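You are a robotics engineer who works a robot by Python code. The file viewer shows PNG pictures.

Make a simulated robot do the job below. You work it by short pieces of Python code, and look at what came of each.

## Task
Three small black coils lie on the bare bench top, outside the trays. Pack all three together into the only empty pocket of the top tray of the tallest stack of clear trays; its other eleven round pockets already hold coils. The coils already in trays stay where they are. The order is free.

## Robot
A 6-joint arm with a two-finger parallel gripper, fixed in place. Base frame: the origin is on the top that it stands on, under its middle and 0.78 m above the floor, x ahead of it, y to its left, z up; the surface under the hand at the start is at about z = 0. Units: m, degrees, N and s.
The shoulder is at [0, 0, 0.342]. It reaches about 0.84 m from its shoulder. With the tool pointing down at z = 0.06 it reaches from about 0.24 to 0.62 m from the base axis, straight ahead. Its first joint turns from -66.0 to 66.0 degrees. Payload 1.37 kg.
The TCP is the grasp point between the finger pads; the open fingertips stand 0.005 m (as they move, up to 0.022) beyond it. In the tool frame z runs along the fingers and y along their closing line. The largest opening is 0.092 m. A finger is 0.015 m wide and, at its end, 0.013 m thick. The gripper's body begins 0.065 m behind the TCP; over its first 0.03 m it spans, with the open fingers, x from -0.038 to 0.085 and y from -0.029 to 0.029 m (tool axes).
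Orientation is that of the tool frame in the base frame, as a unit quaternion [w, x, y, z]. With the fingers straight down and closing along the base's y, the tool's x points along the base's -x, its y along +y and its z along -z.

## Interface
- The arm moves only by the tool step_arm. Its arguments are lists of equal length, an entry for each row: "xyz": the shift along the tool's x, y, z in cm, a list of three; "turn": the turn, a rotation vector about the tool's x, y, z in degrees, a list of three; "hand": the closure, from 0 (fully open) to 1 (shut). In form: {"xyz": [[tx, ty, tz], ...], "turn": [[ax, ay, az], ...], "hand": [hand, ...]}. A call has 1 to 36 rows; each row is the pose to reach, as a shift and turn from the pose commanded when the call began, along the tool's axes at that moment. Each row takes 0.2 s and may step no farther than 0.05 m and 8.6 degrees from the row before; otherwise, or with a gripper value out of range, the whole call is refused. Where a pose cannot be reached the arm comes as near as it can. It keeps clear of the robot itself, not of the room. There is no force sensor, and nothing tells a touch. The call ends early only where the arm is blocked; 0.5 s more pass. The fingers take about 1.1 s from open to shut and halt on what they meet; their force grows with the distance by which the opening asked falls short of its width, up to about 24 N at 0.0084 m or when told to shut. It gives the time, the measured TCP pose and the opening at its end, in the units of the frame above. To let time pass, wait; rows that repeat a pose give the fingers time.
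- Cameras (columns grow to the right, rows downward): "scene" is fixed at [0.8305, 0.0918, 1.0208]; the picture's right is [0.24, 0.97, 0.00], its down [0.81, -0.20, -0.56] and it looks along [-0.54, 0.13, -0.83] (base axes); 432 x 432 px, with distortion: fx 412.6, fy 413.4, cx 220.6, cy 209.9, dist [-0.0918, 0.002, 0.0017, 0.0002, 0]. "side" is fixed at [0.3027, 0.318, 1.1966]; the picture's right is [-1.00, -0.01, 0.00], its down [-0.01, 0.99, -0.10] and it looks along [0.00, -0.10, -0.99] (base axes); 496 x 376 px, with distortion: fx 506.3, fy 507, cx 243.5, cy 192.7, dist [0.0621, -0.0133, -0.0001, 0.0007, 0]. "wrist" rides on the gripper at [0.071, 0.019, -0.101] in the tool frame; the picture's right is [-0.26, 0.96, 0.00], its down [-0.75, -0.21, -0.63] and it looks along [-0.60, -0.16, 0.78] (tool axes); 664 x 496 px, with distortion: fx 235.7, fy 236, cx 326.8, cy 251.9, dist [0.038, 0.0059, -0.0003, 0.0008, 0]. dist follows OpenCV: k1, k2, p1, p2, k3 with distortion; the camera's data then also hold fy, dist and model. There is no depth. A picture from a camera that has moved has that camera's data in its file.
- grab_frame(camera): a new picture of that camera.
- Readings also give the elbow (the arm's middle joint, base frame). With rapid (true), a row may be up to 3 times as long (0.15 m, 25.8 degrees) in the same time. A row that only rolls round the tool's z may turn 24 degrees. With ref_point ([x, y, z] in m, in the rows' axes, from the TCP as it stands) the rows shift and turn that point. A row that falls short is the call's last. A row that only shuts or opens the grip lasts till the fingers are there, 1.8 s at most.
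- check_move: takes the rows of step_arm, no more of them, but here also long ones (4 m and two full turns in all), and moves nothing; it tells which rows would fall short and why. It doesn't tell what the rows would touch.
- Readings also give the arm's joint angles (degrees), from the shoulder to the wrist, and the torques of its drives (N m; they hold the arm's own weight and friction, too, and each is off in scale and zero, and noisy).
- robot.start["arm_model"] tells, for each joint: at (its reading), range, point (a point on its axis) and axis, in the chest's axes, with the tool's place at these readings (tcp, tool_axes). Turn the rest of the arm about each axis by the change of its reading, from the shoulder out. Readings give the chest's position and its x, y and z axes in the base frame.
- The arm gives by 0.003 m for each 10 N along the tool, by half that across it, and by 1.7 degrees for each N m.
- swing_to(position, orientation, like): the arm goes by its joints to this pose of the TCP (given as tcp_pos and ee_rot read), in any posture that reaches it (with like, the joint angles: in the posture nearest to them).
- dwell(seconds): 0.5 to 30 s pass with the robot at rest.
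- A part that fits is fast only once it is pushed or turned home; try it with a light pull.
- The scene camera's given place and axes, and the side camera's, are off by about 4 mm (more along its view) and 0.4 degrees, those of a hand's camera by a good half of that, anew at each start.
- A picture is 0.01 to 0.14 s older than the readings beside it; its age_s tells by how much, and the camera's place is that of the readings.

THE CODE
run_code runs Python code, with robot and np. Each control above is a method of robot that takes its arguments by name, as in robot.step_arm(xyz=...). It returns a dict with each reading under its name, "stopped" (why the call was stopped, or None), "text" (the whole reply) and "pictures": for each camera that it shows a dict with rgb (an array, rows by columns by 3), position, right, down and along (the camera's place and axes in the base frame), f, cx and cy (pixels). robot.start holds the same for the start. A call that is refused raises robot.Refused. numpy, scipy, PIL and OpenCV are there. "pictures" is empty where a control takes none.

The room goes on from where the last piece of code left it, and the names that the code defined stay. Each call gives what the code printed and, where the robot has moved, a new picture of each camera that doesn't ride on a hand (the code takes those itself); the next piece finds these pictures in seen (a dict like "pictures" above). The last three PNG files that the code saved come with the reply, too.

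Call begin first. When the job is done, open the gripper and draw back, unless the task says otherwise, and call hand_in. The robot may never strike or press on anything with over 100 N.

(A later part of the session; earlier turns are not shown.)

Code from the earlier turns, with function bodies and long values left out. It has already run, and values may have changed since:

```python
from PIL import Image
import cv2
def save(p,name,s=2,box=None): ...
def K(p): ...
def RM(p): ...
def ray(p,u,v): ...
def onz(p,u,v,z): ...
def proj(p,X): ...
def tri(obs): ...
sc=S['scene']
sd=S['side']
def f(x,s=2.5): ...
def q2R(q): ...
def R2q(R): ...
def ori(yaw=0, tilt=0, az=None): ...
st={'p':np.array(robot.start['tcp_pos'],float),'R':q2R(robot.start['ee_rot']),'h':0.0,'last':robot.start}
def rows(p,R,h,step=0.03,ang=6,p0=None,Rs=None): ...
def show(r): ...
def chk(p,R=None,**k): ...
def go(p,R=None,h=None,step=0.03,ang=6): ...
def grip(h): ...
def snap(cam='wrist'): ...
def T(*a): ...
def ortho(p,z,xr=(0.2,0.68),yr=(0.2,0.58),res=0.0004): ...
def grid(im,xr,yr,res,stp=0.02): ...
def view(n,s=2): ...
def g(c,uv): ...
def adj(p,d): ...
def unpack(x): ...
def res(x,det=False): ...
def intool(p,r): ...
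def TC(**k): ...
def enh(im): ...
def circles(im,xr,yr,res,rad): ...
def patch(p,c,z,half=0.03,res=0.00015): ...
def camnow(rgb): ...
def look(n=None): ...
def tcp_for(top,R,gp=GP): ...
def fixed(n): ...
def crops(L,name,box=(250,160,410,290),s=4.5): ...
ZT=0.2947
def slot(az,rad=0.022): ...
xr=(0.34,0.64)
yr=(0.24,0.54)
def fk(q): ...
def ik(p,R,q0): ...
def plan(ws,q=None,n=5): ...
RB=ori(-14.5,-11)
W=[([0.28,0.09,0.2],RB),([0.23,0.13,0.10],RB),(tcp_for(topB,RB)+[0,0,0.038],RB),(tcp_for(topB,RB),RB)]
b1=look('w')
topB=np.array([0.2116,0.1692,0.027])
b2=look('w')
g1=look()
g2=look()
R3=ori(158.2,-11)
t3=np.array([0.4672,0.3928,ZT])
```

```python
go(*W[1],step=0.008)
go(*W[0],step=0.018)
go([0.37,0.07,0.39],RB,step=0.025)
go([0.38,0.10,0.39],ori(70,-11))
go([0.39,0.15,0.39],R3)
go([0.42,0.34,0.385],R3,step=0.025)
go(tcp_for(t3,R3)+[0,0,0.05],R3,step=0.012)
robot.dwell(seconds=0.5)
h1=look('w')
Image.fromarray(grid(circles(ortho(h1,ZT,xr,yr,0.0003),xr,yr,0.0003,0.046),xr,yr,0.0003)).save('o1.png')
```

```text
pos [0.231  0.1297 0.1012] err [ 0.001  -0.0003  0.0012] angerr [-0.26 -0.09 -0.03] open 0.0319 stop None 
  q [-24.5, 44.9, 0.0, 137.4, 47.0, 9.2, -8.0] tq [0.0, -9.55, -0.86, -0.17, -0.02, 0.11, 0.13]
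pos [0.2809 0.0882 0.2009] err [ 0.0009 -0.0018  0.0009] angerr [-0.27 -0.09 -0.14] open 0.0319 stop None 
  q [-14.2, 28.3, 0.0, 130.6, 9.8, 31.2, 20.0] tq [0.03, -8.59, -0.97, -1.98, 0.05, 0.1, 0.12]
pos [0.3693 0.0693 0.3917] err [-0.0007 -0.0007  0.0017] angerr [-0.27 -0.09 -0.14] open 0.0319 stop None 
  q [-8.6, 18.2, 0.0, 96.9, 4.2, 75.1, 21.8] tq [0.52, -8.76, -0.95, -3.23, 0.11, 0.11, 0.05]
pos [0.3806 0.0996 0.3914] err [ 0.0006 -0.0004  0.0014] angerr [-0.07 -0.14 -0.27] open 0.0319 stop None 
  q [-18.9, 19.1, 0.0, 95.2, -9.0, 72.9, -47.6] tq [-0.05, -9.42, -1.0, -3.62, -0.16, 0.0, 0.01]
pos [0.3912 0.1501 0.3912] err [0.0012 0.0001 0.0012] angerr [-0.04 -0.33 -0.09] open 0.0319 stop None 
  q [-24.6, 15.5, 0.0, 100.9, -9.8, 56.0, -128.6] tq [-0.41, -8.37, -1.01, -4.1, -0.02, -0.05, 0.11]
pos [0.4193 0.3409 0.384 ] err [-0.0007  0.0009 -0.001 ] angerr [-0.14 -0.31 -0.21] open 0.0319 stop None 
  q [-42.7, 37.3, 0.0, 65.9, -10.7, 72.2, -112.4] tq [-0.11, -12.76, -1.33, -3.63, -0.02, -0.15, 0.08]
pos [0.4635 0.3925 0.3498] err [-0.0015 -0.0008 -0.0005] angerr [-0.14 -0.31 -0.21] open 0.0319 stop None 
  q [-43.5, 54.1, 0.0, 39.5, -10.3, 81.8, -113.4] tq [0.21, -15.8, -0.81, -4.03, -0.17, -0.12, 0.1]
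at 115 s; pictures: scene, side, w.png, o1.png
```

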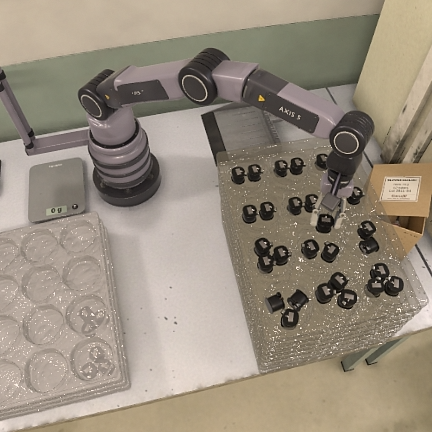

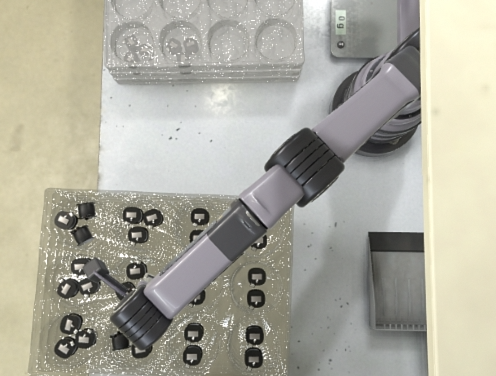

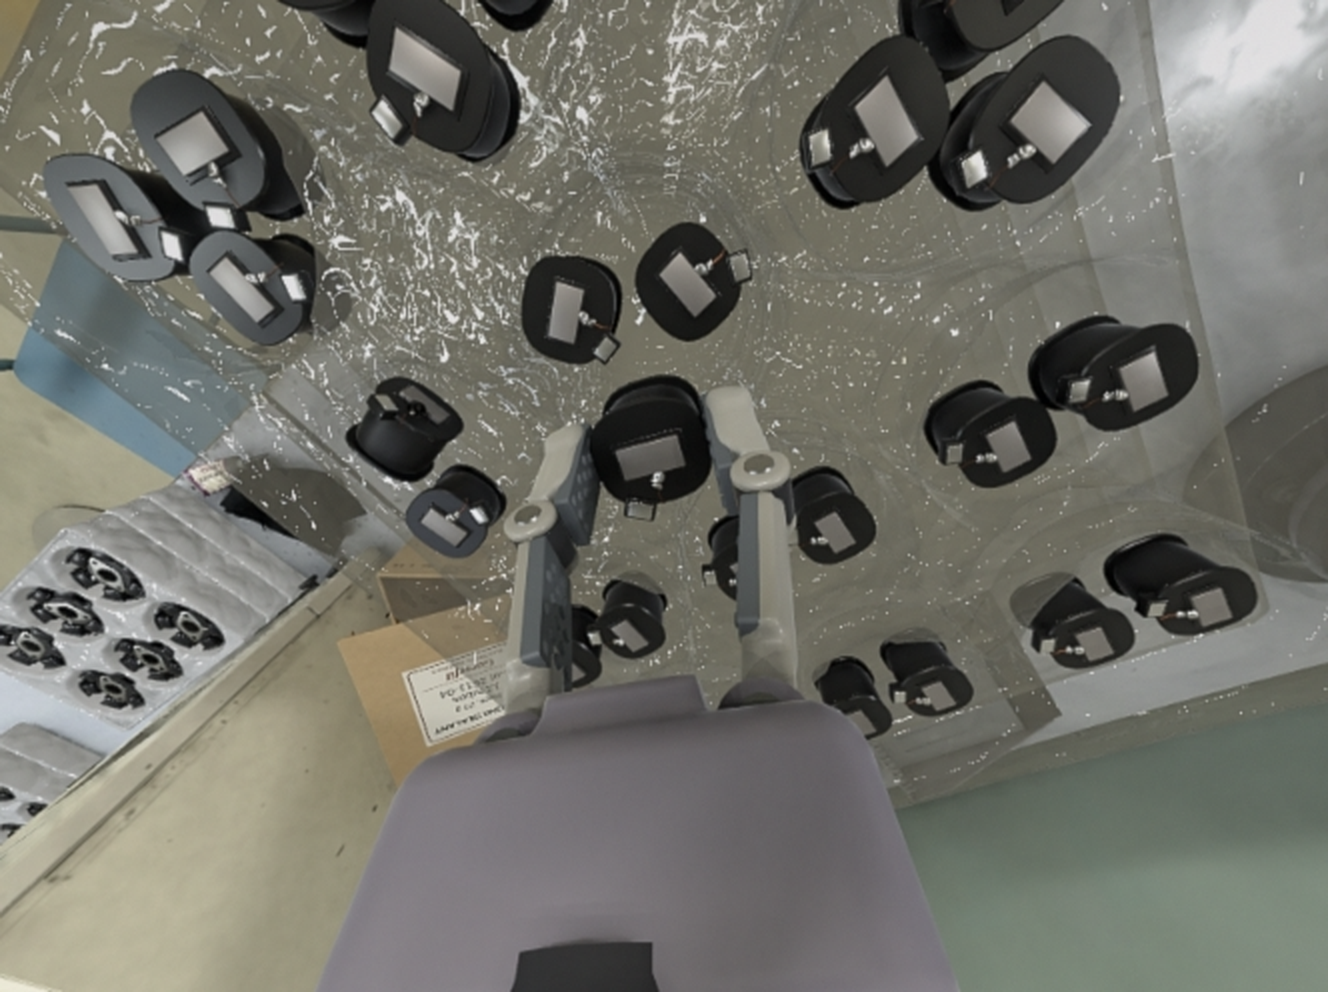

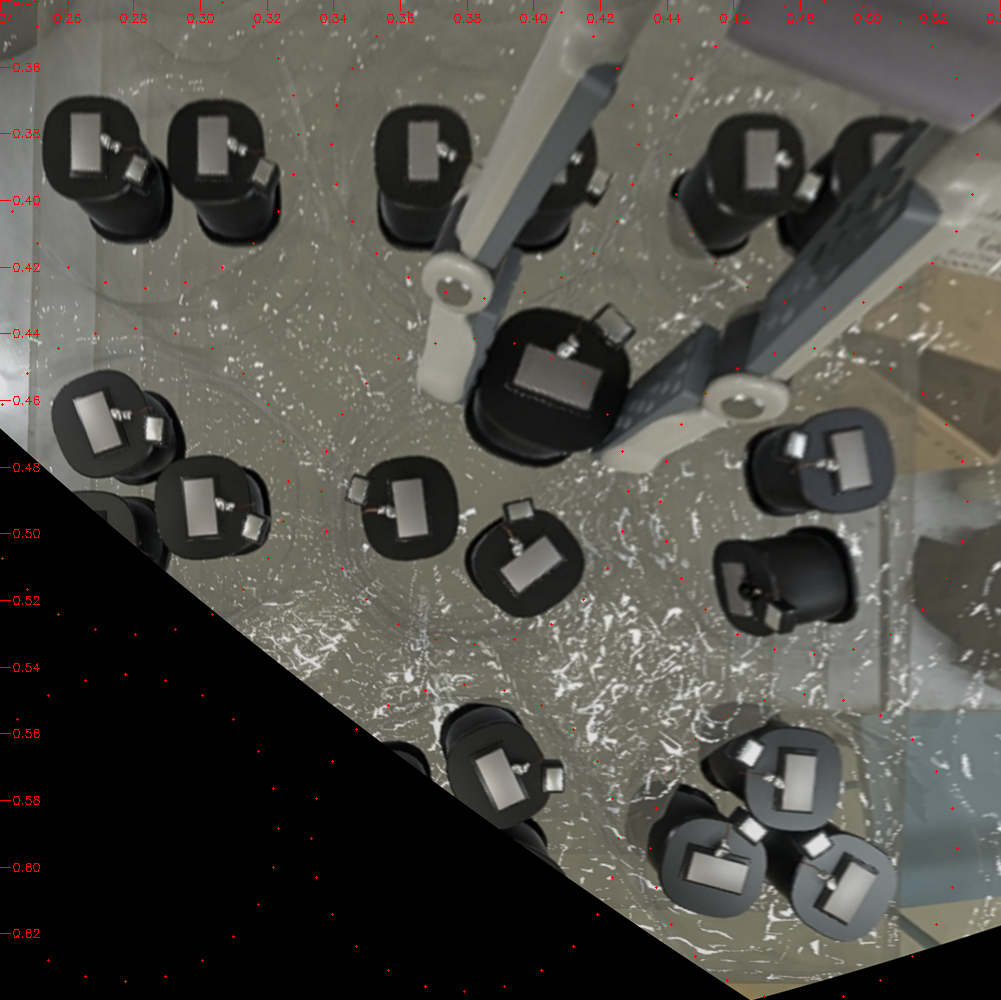

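```python
t3=np.array([0.4695,0.3925,ZT])
go(tcp_for(t3,R3)+[0,0,0.034],R3,step=0.008)
robot.dwell(seconds=0.5);h2=look()
Image.fromarray(grid(circles(ortho(h2,ZT,xr,yr,0.0003),xr,yr,0.0003,0.046),xr,yr,0.0003)).save('o0.png')
go(tcp_for(t3,R3)+[0,0,0.010],R3,step=0.004)
robot.dwell(seconds=0.5);h3=look('w')
Image.fromarray(grid(circles(ortho(h3,ZT,xr,yr,0.0003),xr,yr,0.0003,0.046),xr,yr,0.0003)).save('o1.png')
crops([h1,h3],'a.png')
```

```text
pos [0.4678 0.3917 0.3347] err [ 0.0005 -0.0013  0.0004] angerr [-0.14 -0.31 -0.21] open 0.0319 stop None 
  q [-43.1, 54.8, 0.0, 41.0, -10.4, 79.4, -113.4] tq [0.51, -16.21, -0.84, -3.89, -0.07, -0.14, 0.05]
pos [0.4686 0.3922 0.3096] err [ 0.0013 -0.0008 -0.0007] angerr [-0.14 -0.31 -0.21] open 0.0319 stop None 
  q [-43.1, 55.2, 0.0, 45.3, -10.6, 74.8, -112.5] tq [0.22, -15.64, -0.93, -4.2, -0.13, -0.16, 0.07]
at 119 s; pictures: scene, side, w.png, o1.png, a.png
```

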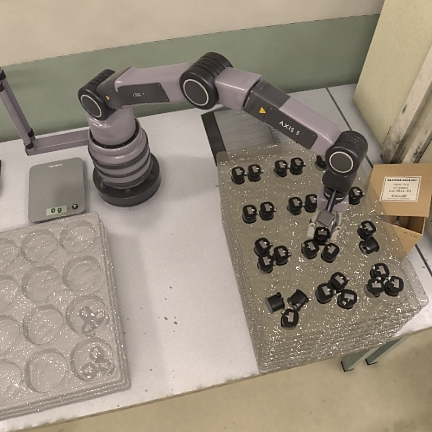

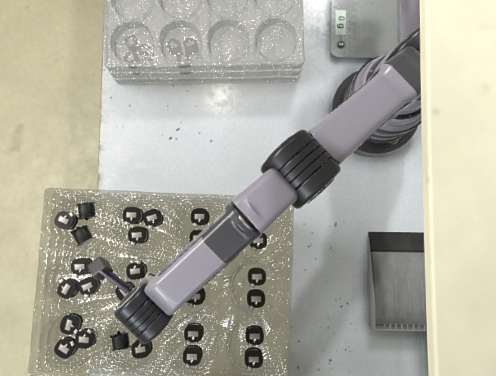

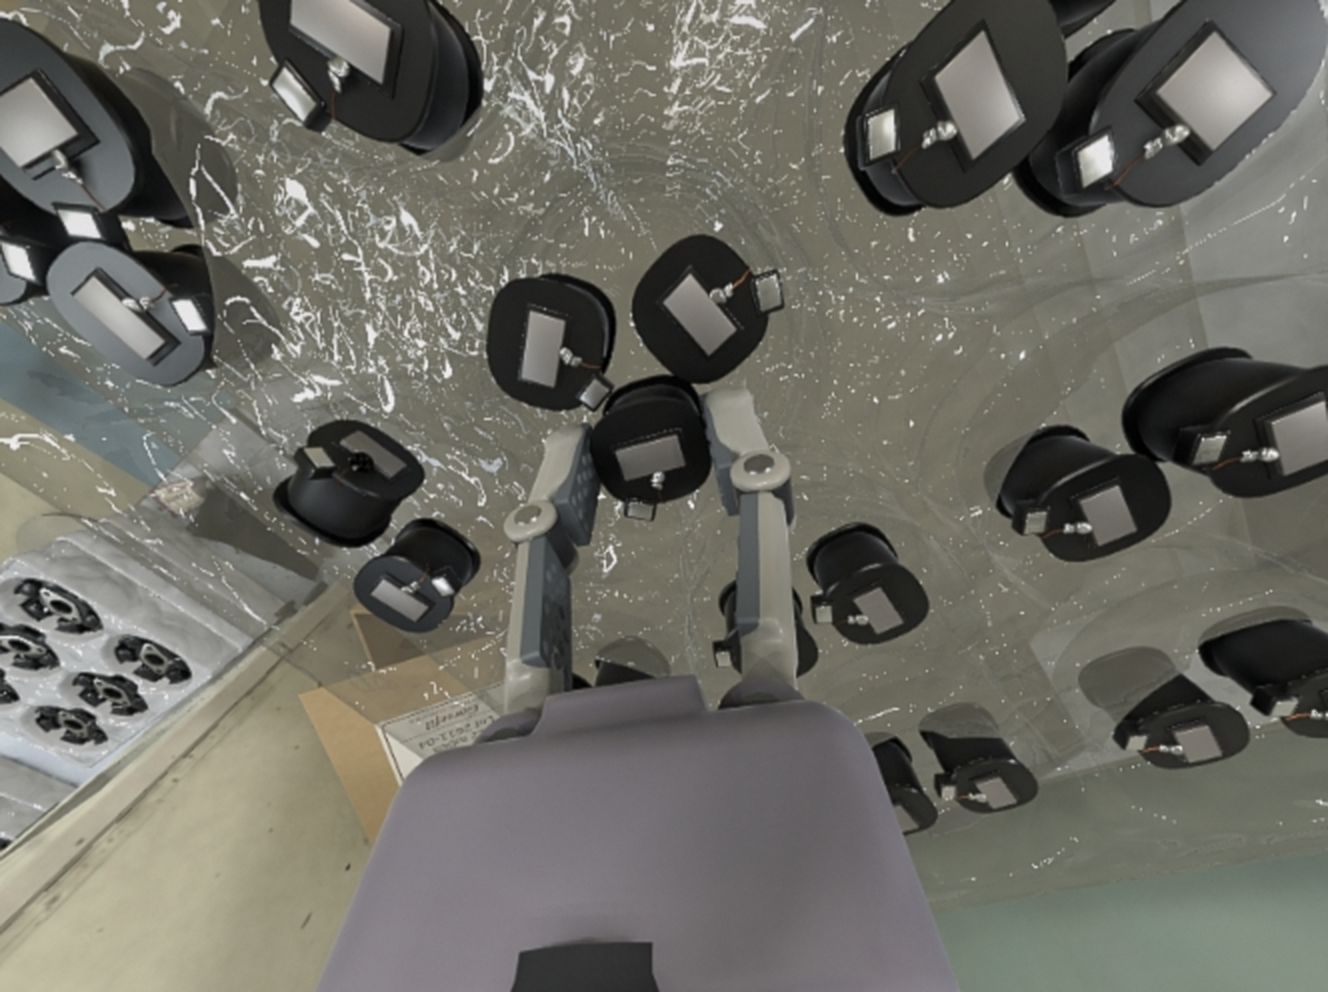

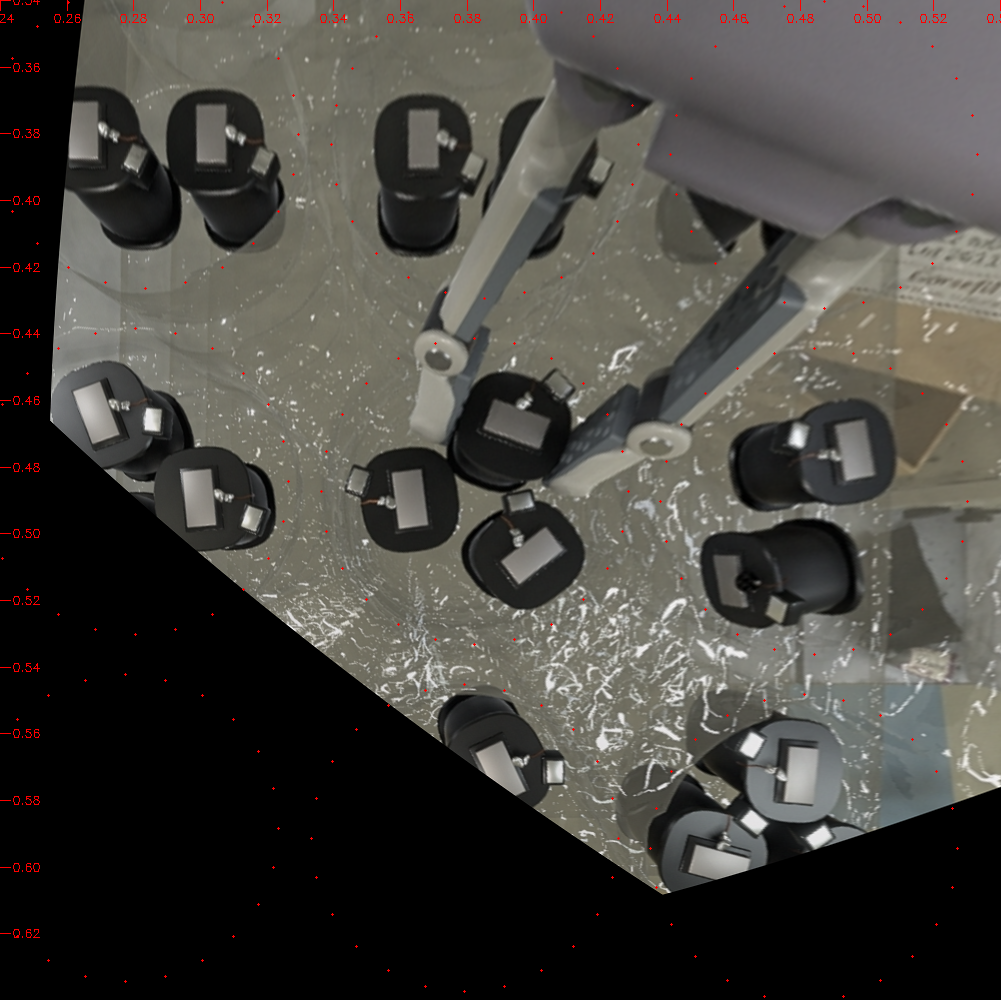

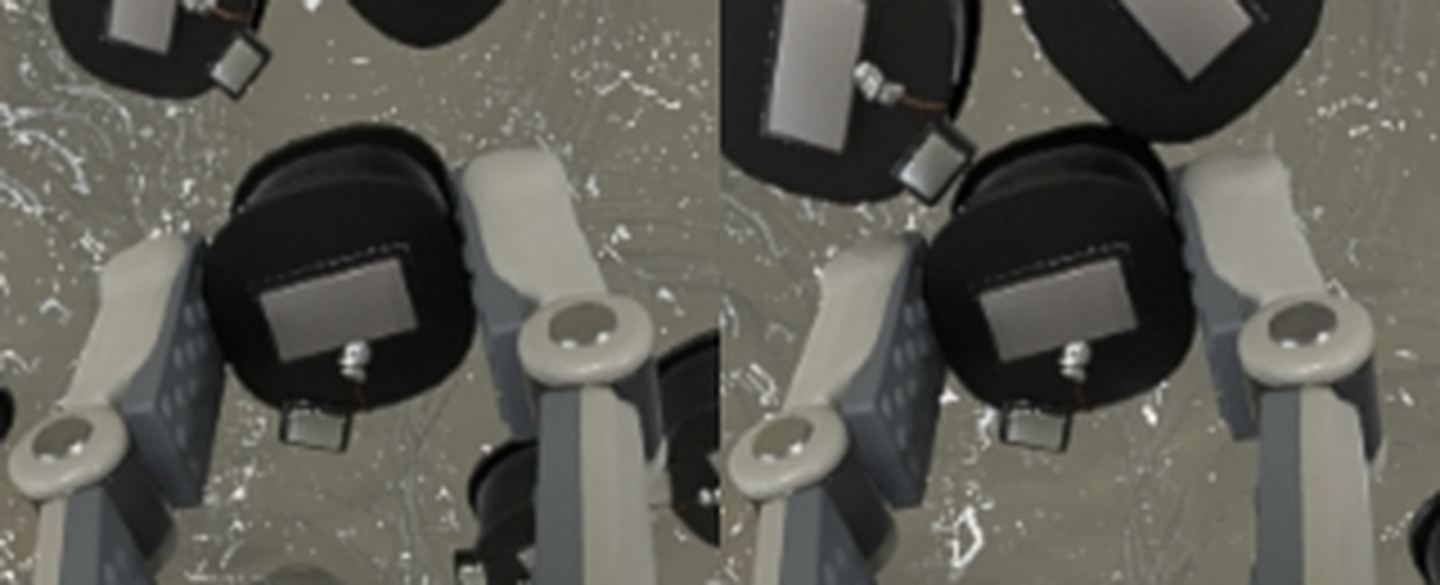

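```python
t3=np.array([0.4688,0.3927,ZT])
go(tcp_for(t3,R3)+[0,0,0.0025],R3,step=0.003)
robot.dwell(seconds=0.5);h4=look()
grip(0.59)
robot.dwell(seconds=0.5);h5=look()
go(tcp_for(t3,R3)+[0,0,0.02],R3,step=0.005)
go(tcp_for(t3,R3)+[0,0,0.05],R3,step=0.011)
robot.dwell(seconds=0.5);h6=look('w')
crops([h3,h4,h5],'a.png',s=3.2)
Image.fromarray(grid(circles(ortho(h6,ZT,xr,yr,0.0003),xr,yr,0.0003,0.046),xr,yr,0.0003)).save('o1.png')
```

```text
pos [0.4684 0.3933 0.305 ] err [0.0018 0.0001 0.0022] angerr [-0.14 -0.31 -0.21] open 0.0319 stop None 
  q [-43.3, 55.4, 0.0, 46.2, -10.7, 73.8, -112.1] tq [0.7, -15.02, -1.21, -3.94, -0.13, -0.01, 0.03]
pos [0.4686 0.3929 0.3049] err [ 0.002  -0.0003  0.0021] angerr [-0.14 -0.31 -0.21] open 0.038 stop None 
  q [-43.3, 55.5, 0.0, 46.1, -10.6, 73.8, -112.1] tq [0.17, -15.23, -0.96, -4.15, -0.01, -0.1, 0.06]
pos [0.4669 0.3933 0.3211] err [0.0003 0.0001 0.0008] angerr [-0.04 -0.33 -0.09] open 0.038 stop None 
  q [-43.4, 54.8, 0.0, 43.9, -10.5, 76.6, -112.6] tq [0.72, -15.58, -1.11, -3.33, -0.14, -0.14, 0.02]
pos [0.4671 0.3927 0.3501] err [ 0.0005 -0.0005 -0.0002] angerr [-0.04 -0.33 -0.09] open 0.038 stop None 
  q [-43.3, 54.8, 0.0, 38.0, -10.3, 82.5, -113.8] tq [-0.13, -15.29, -1.12, -3.68, -0.11, -0.08, 0.1]
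at 124 s; pictures: scene, side, w.png, a.png, o1.png
```

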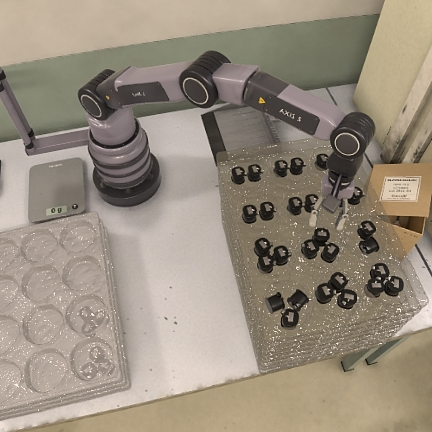

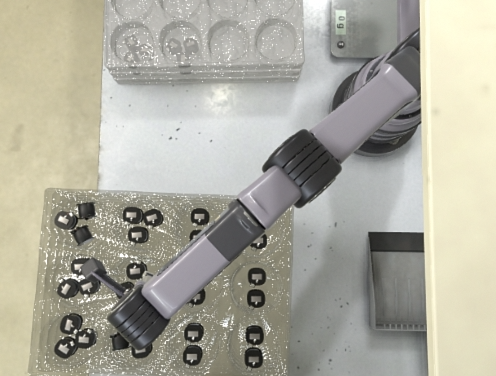

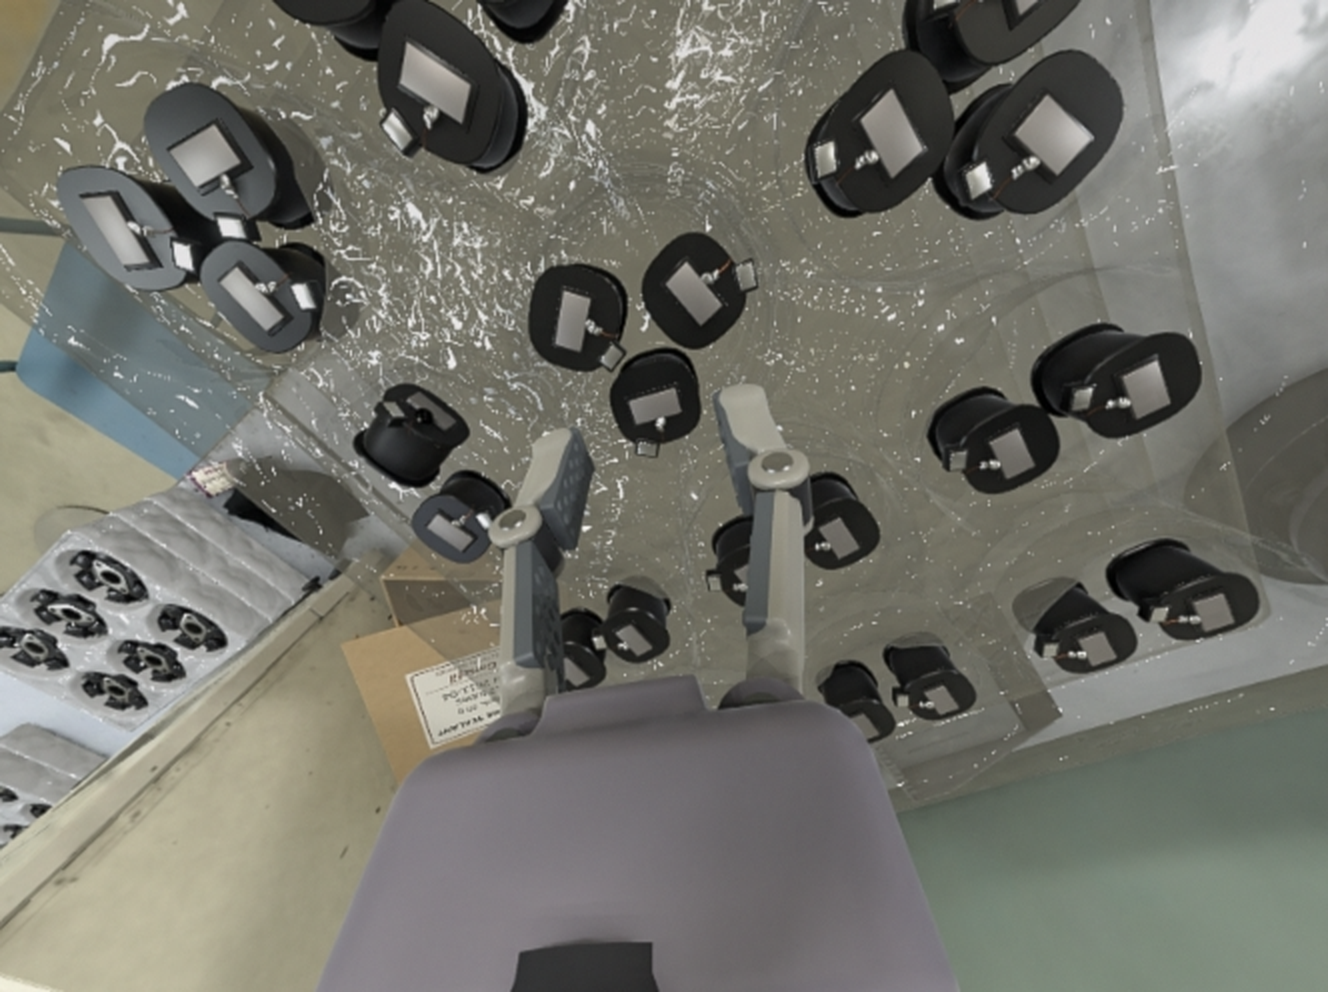

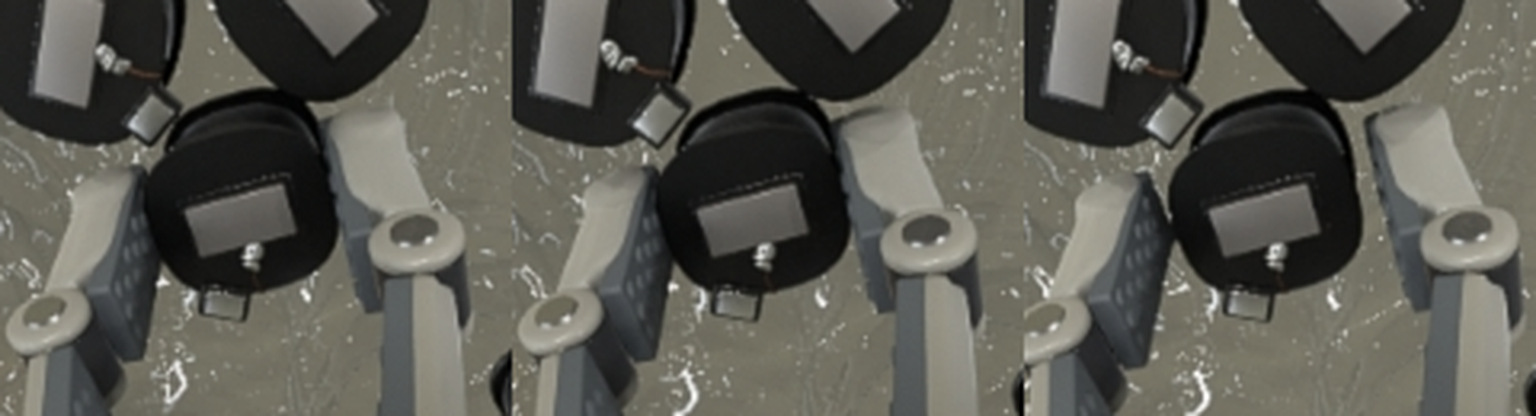

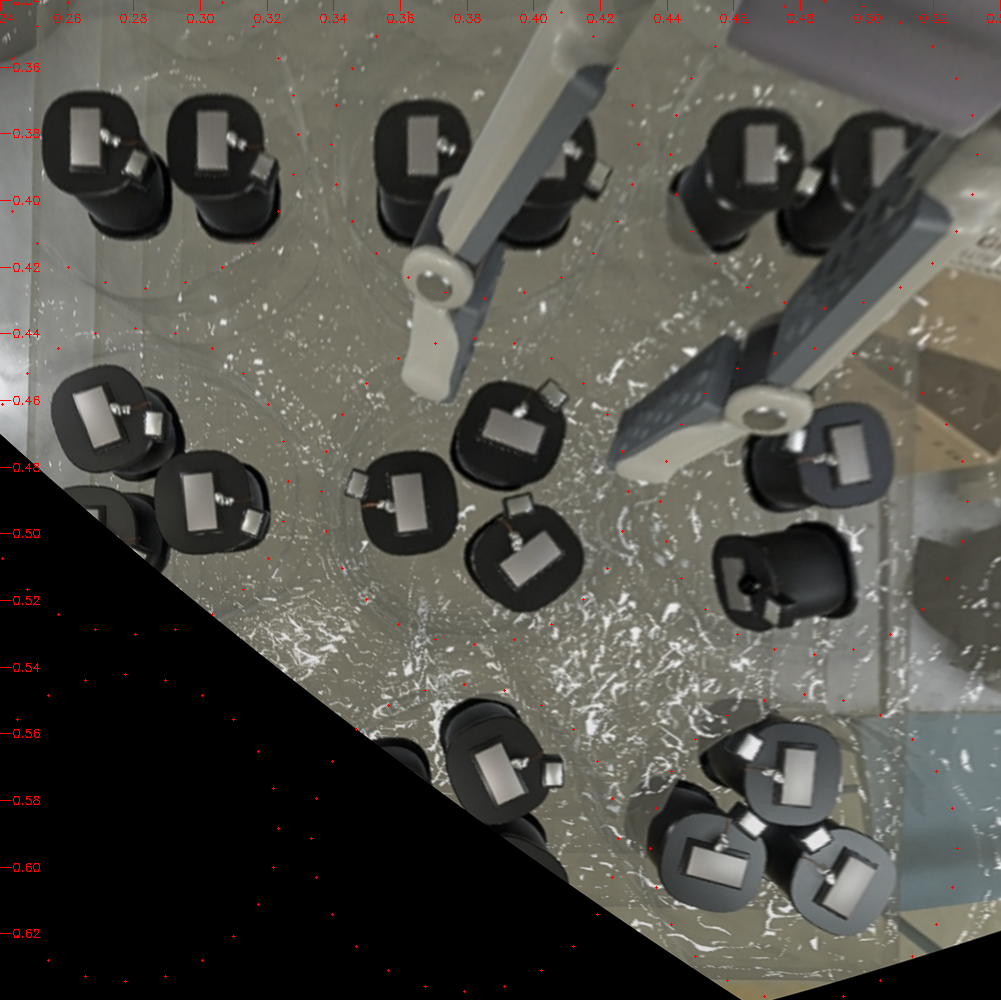

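```python
go([0.42,0.34,0.41],R3,step=0.02)
go([0.39,0.15,0.47],ori(80,0),h=0.0)
go([0.38,0.0,0.50],ori(0,0))
robot.dwell(seconds=2)
s_=snap('scene');d_=snap('side')
save(np.hstack([sc['rgb'],s_['rgb']]),'a.png',1.9)
save(np.hstack([sd['rgb'][160:,20:310],d_['rgb'][160:,20:310]]),'b.png',2.8)
df=np.abs(cv2.GaussianBlur(sc['rgb'],(0,0),1).astype(int)-cv2.GaussianBlur(s_['rgb'],(0,0),1)).max(2)
save(np.clip(df*4,0,255).astype('u1'),'c.png',2)
```

```text
pos [0.4197 0.3403 0.4126] err [-0.0003  0.0003  0.0026] angerr [ 0.07 -0.35 -0.08] open 0.038 stop None 
  q [-42.6, 36.9, 0.0, 60.8, -10.4, 77.4, -113.5] tq [0.1, -12.28, -1.11, -4.12, -0.08, 0.01, 0.08]
pos [0.3865 0.1494 0.4718] err [-0.0035 -0.0006  0.0018] angerr [ 0.07 -0.09 -0.3 ] open 0.0916 stop None 
  q [-21.2, 16.9, 0.0, 81.6, 0.0, 81.4, -58.5] tq [-0.21, -8.66, -1.24, -3.69, 0.05, 0.04, 0.08]
pos [ 0.3802 -0.0019  0.4996] err [ 0.0002 -0.0019 -0.0004] angerr [ 0.11 -0.11 -0.23] open 0.0916 stop None 
  q [0.3, 10.7, 0.0, 84.2, 0.1, 85.0, 0.1] tq [0.17, -8.14, -1.08, -3.57, 0.04, 0.07, 0.05]
at 134 s; pictures: scene, side, a.png, b.png, c.png
```

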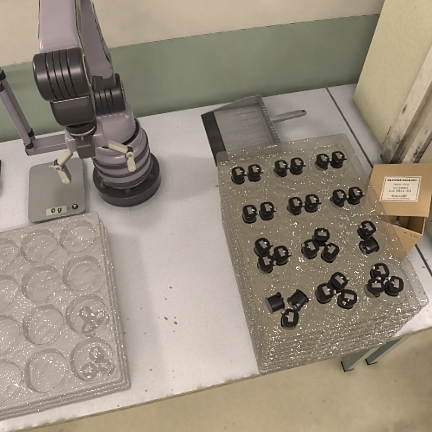

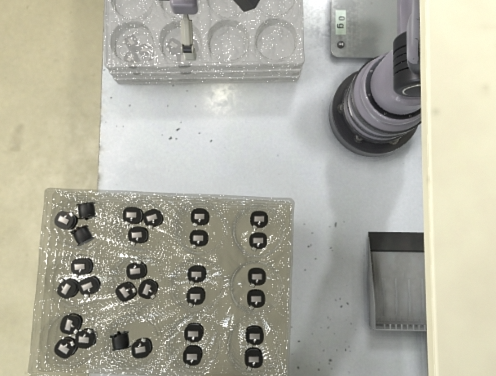

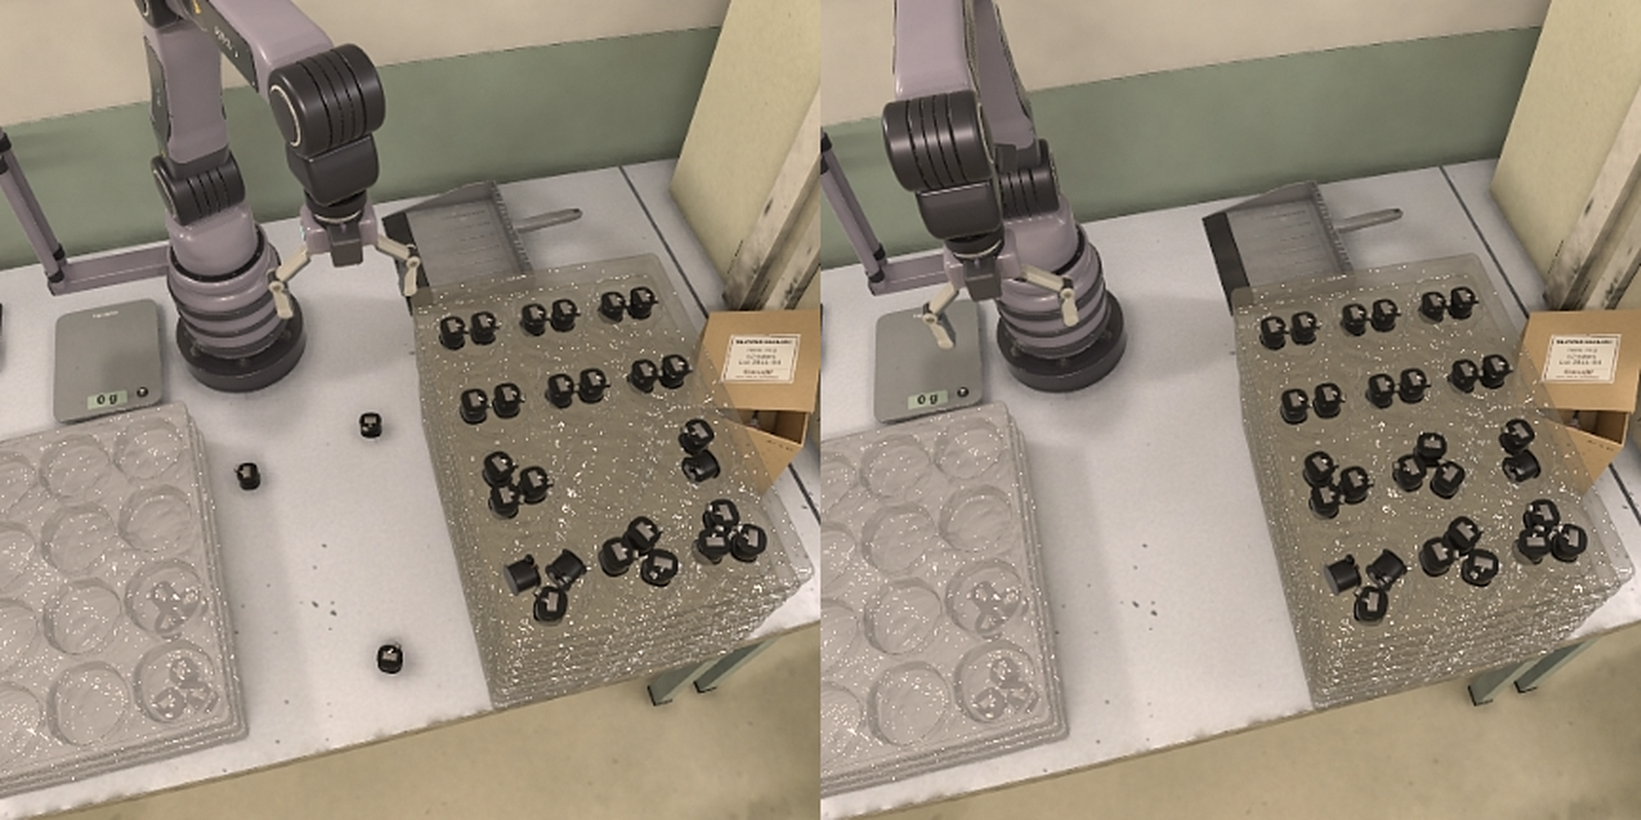

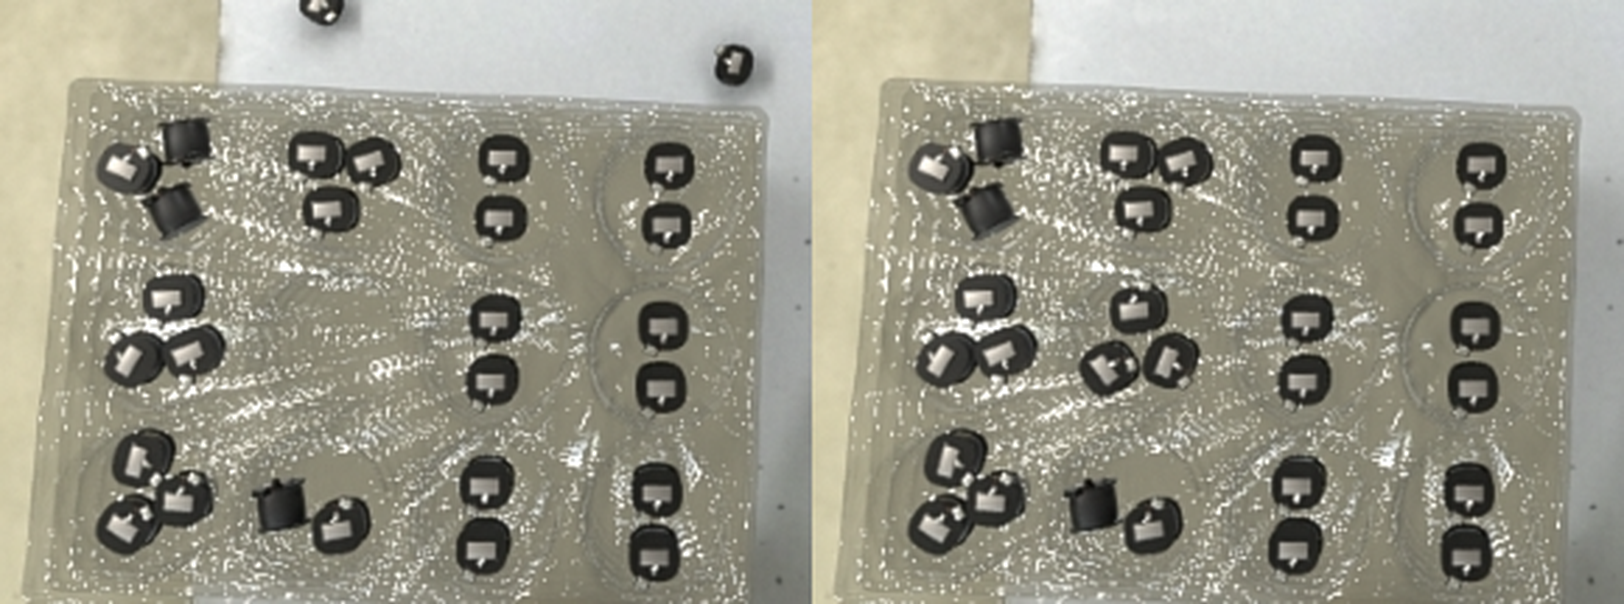

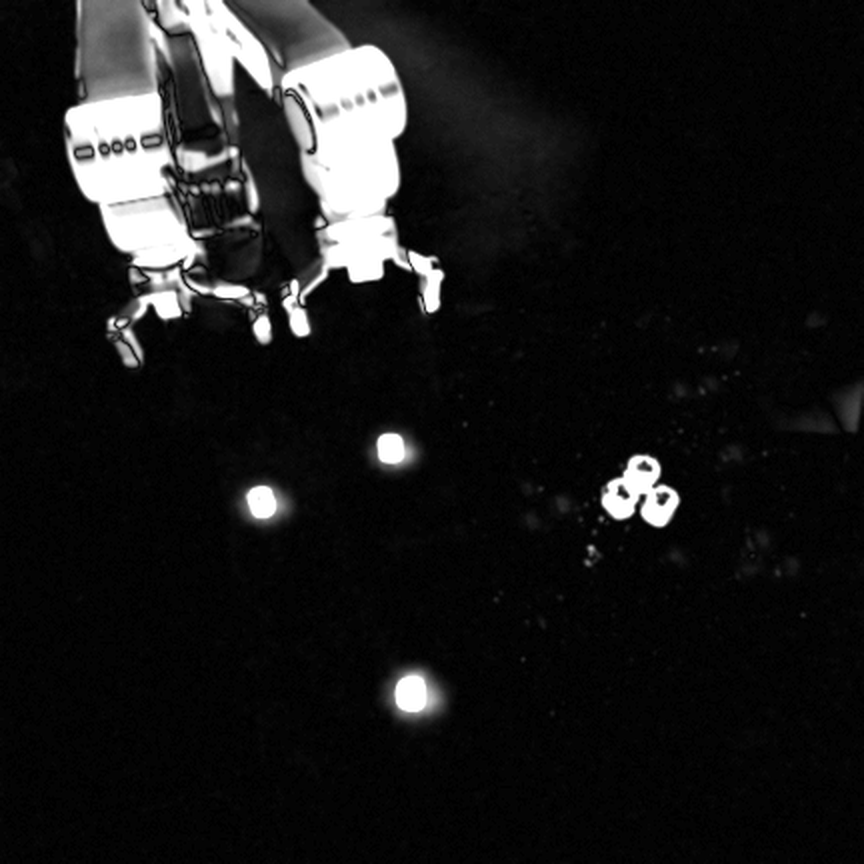

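Request:
hand_in()

```text
Handed in.
```

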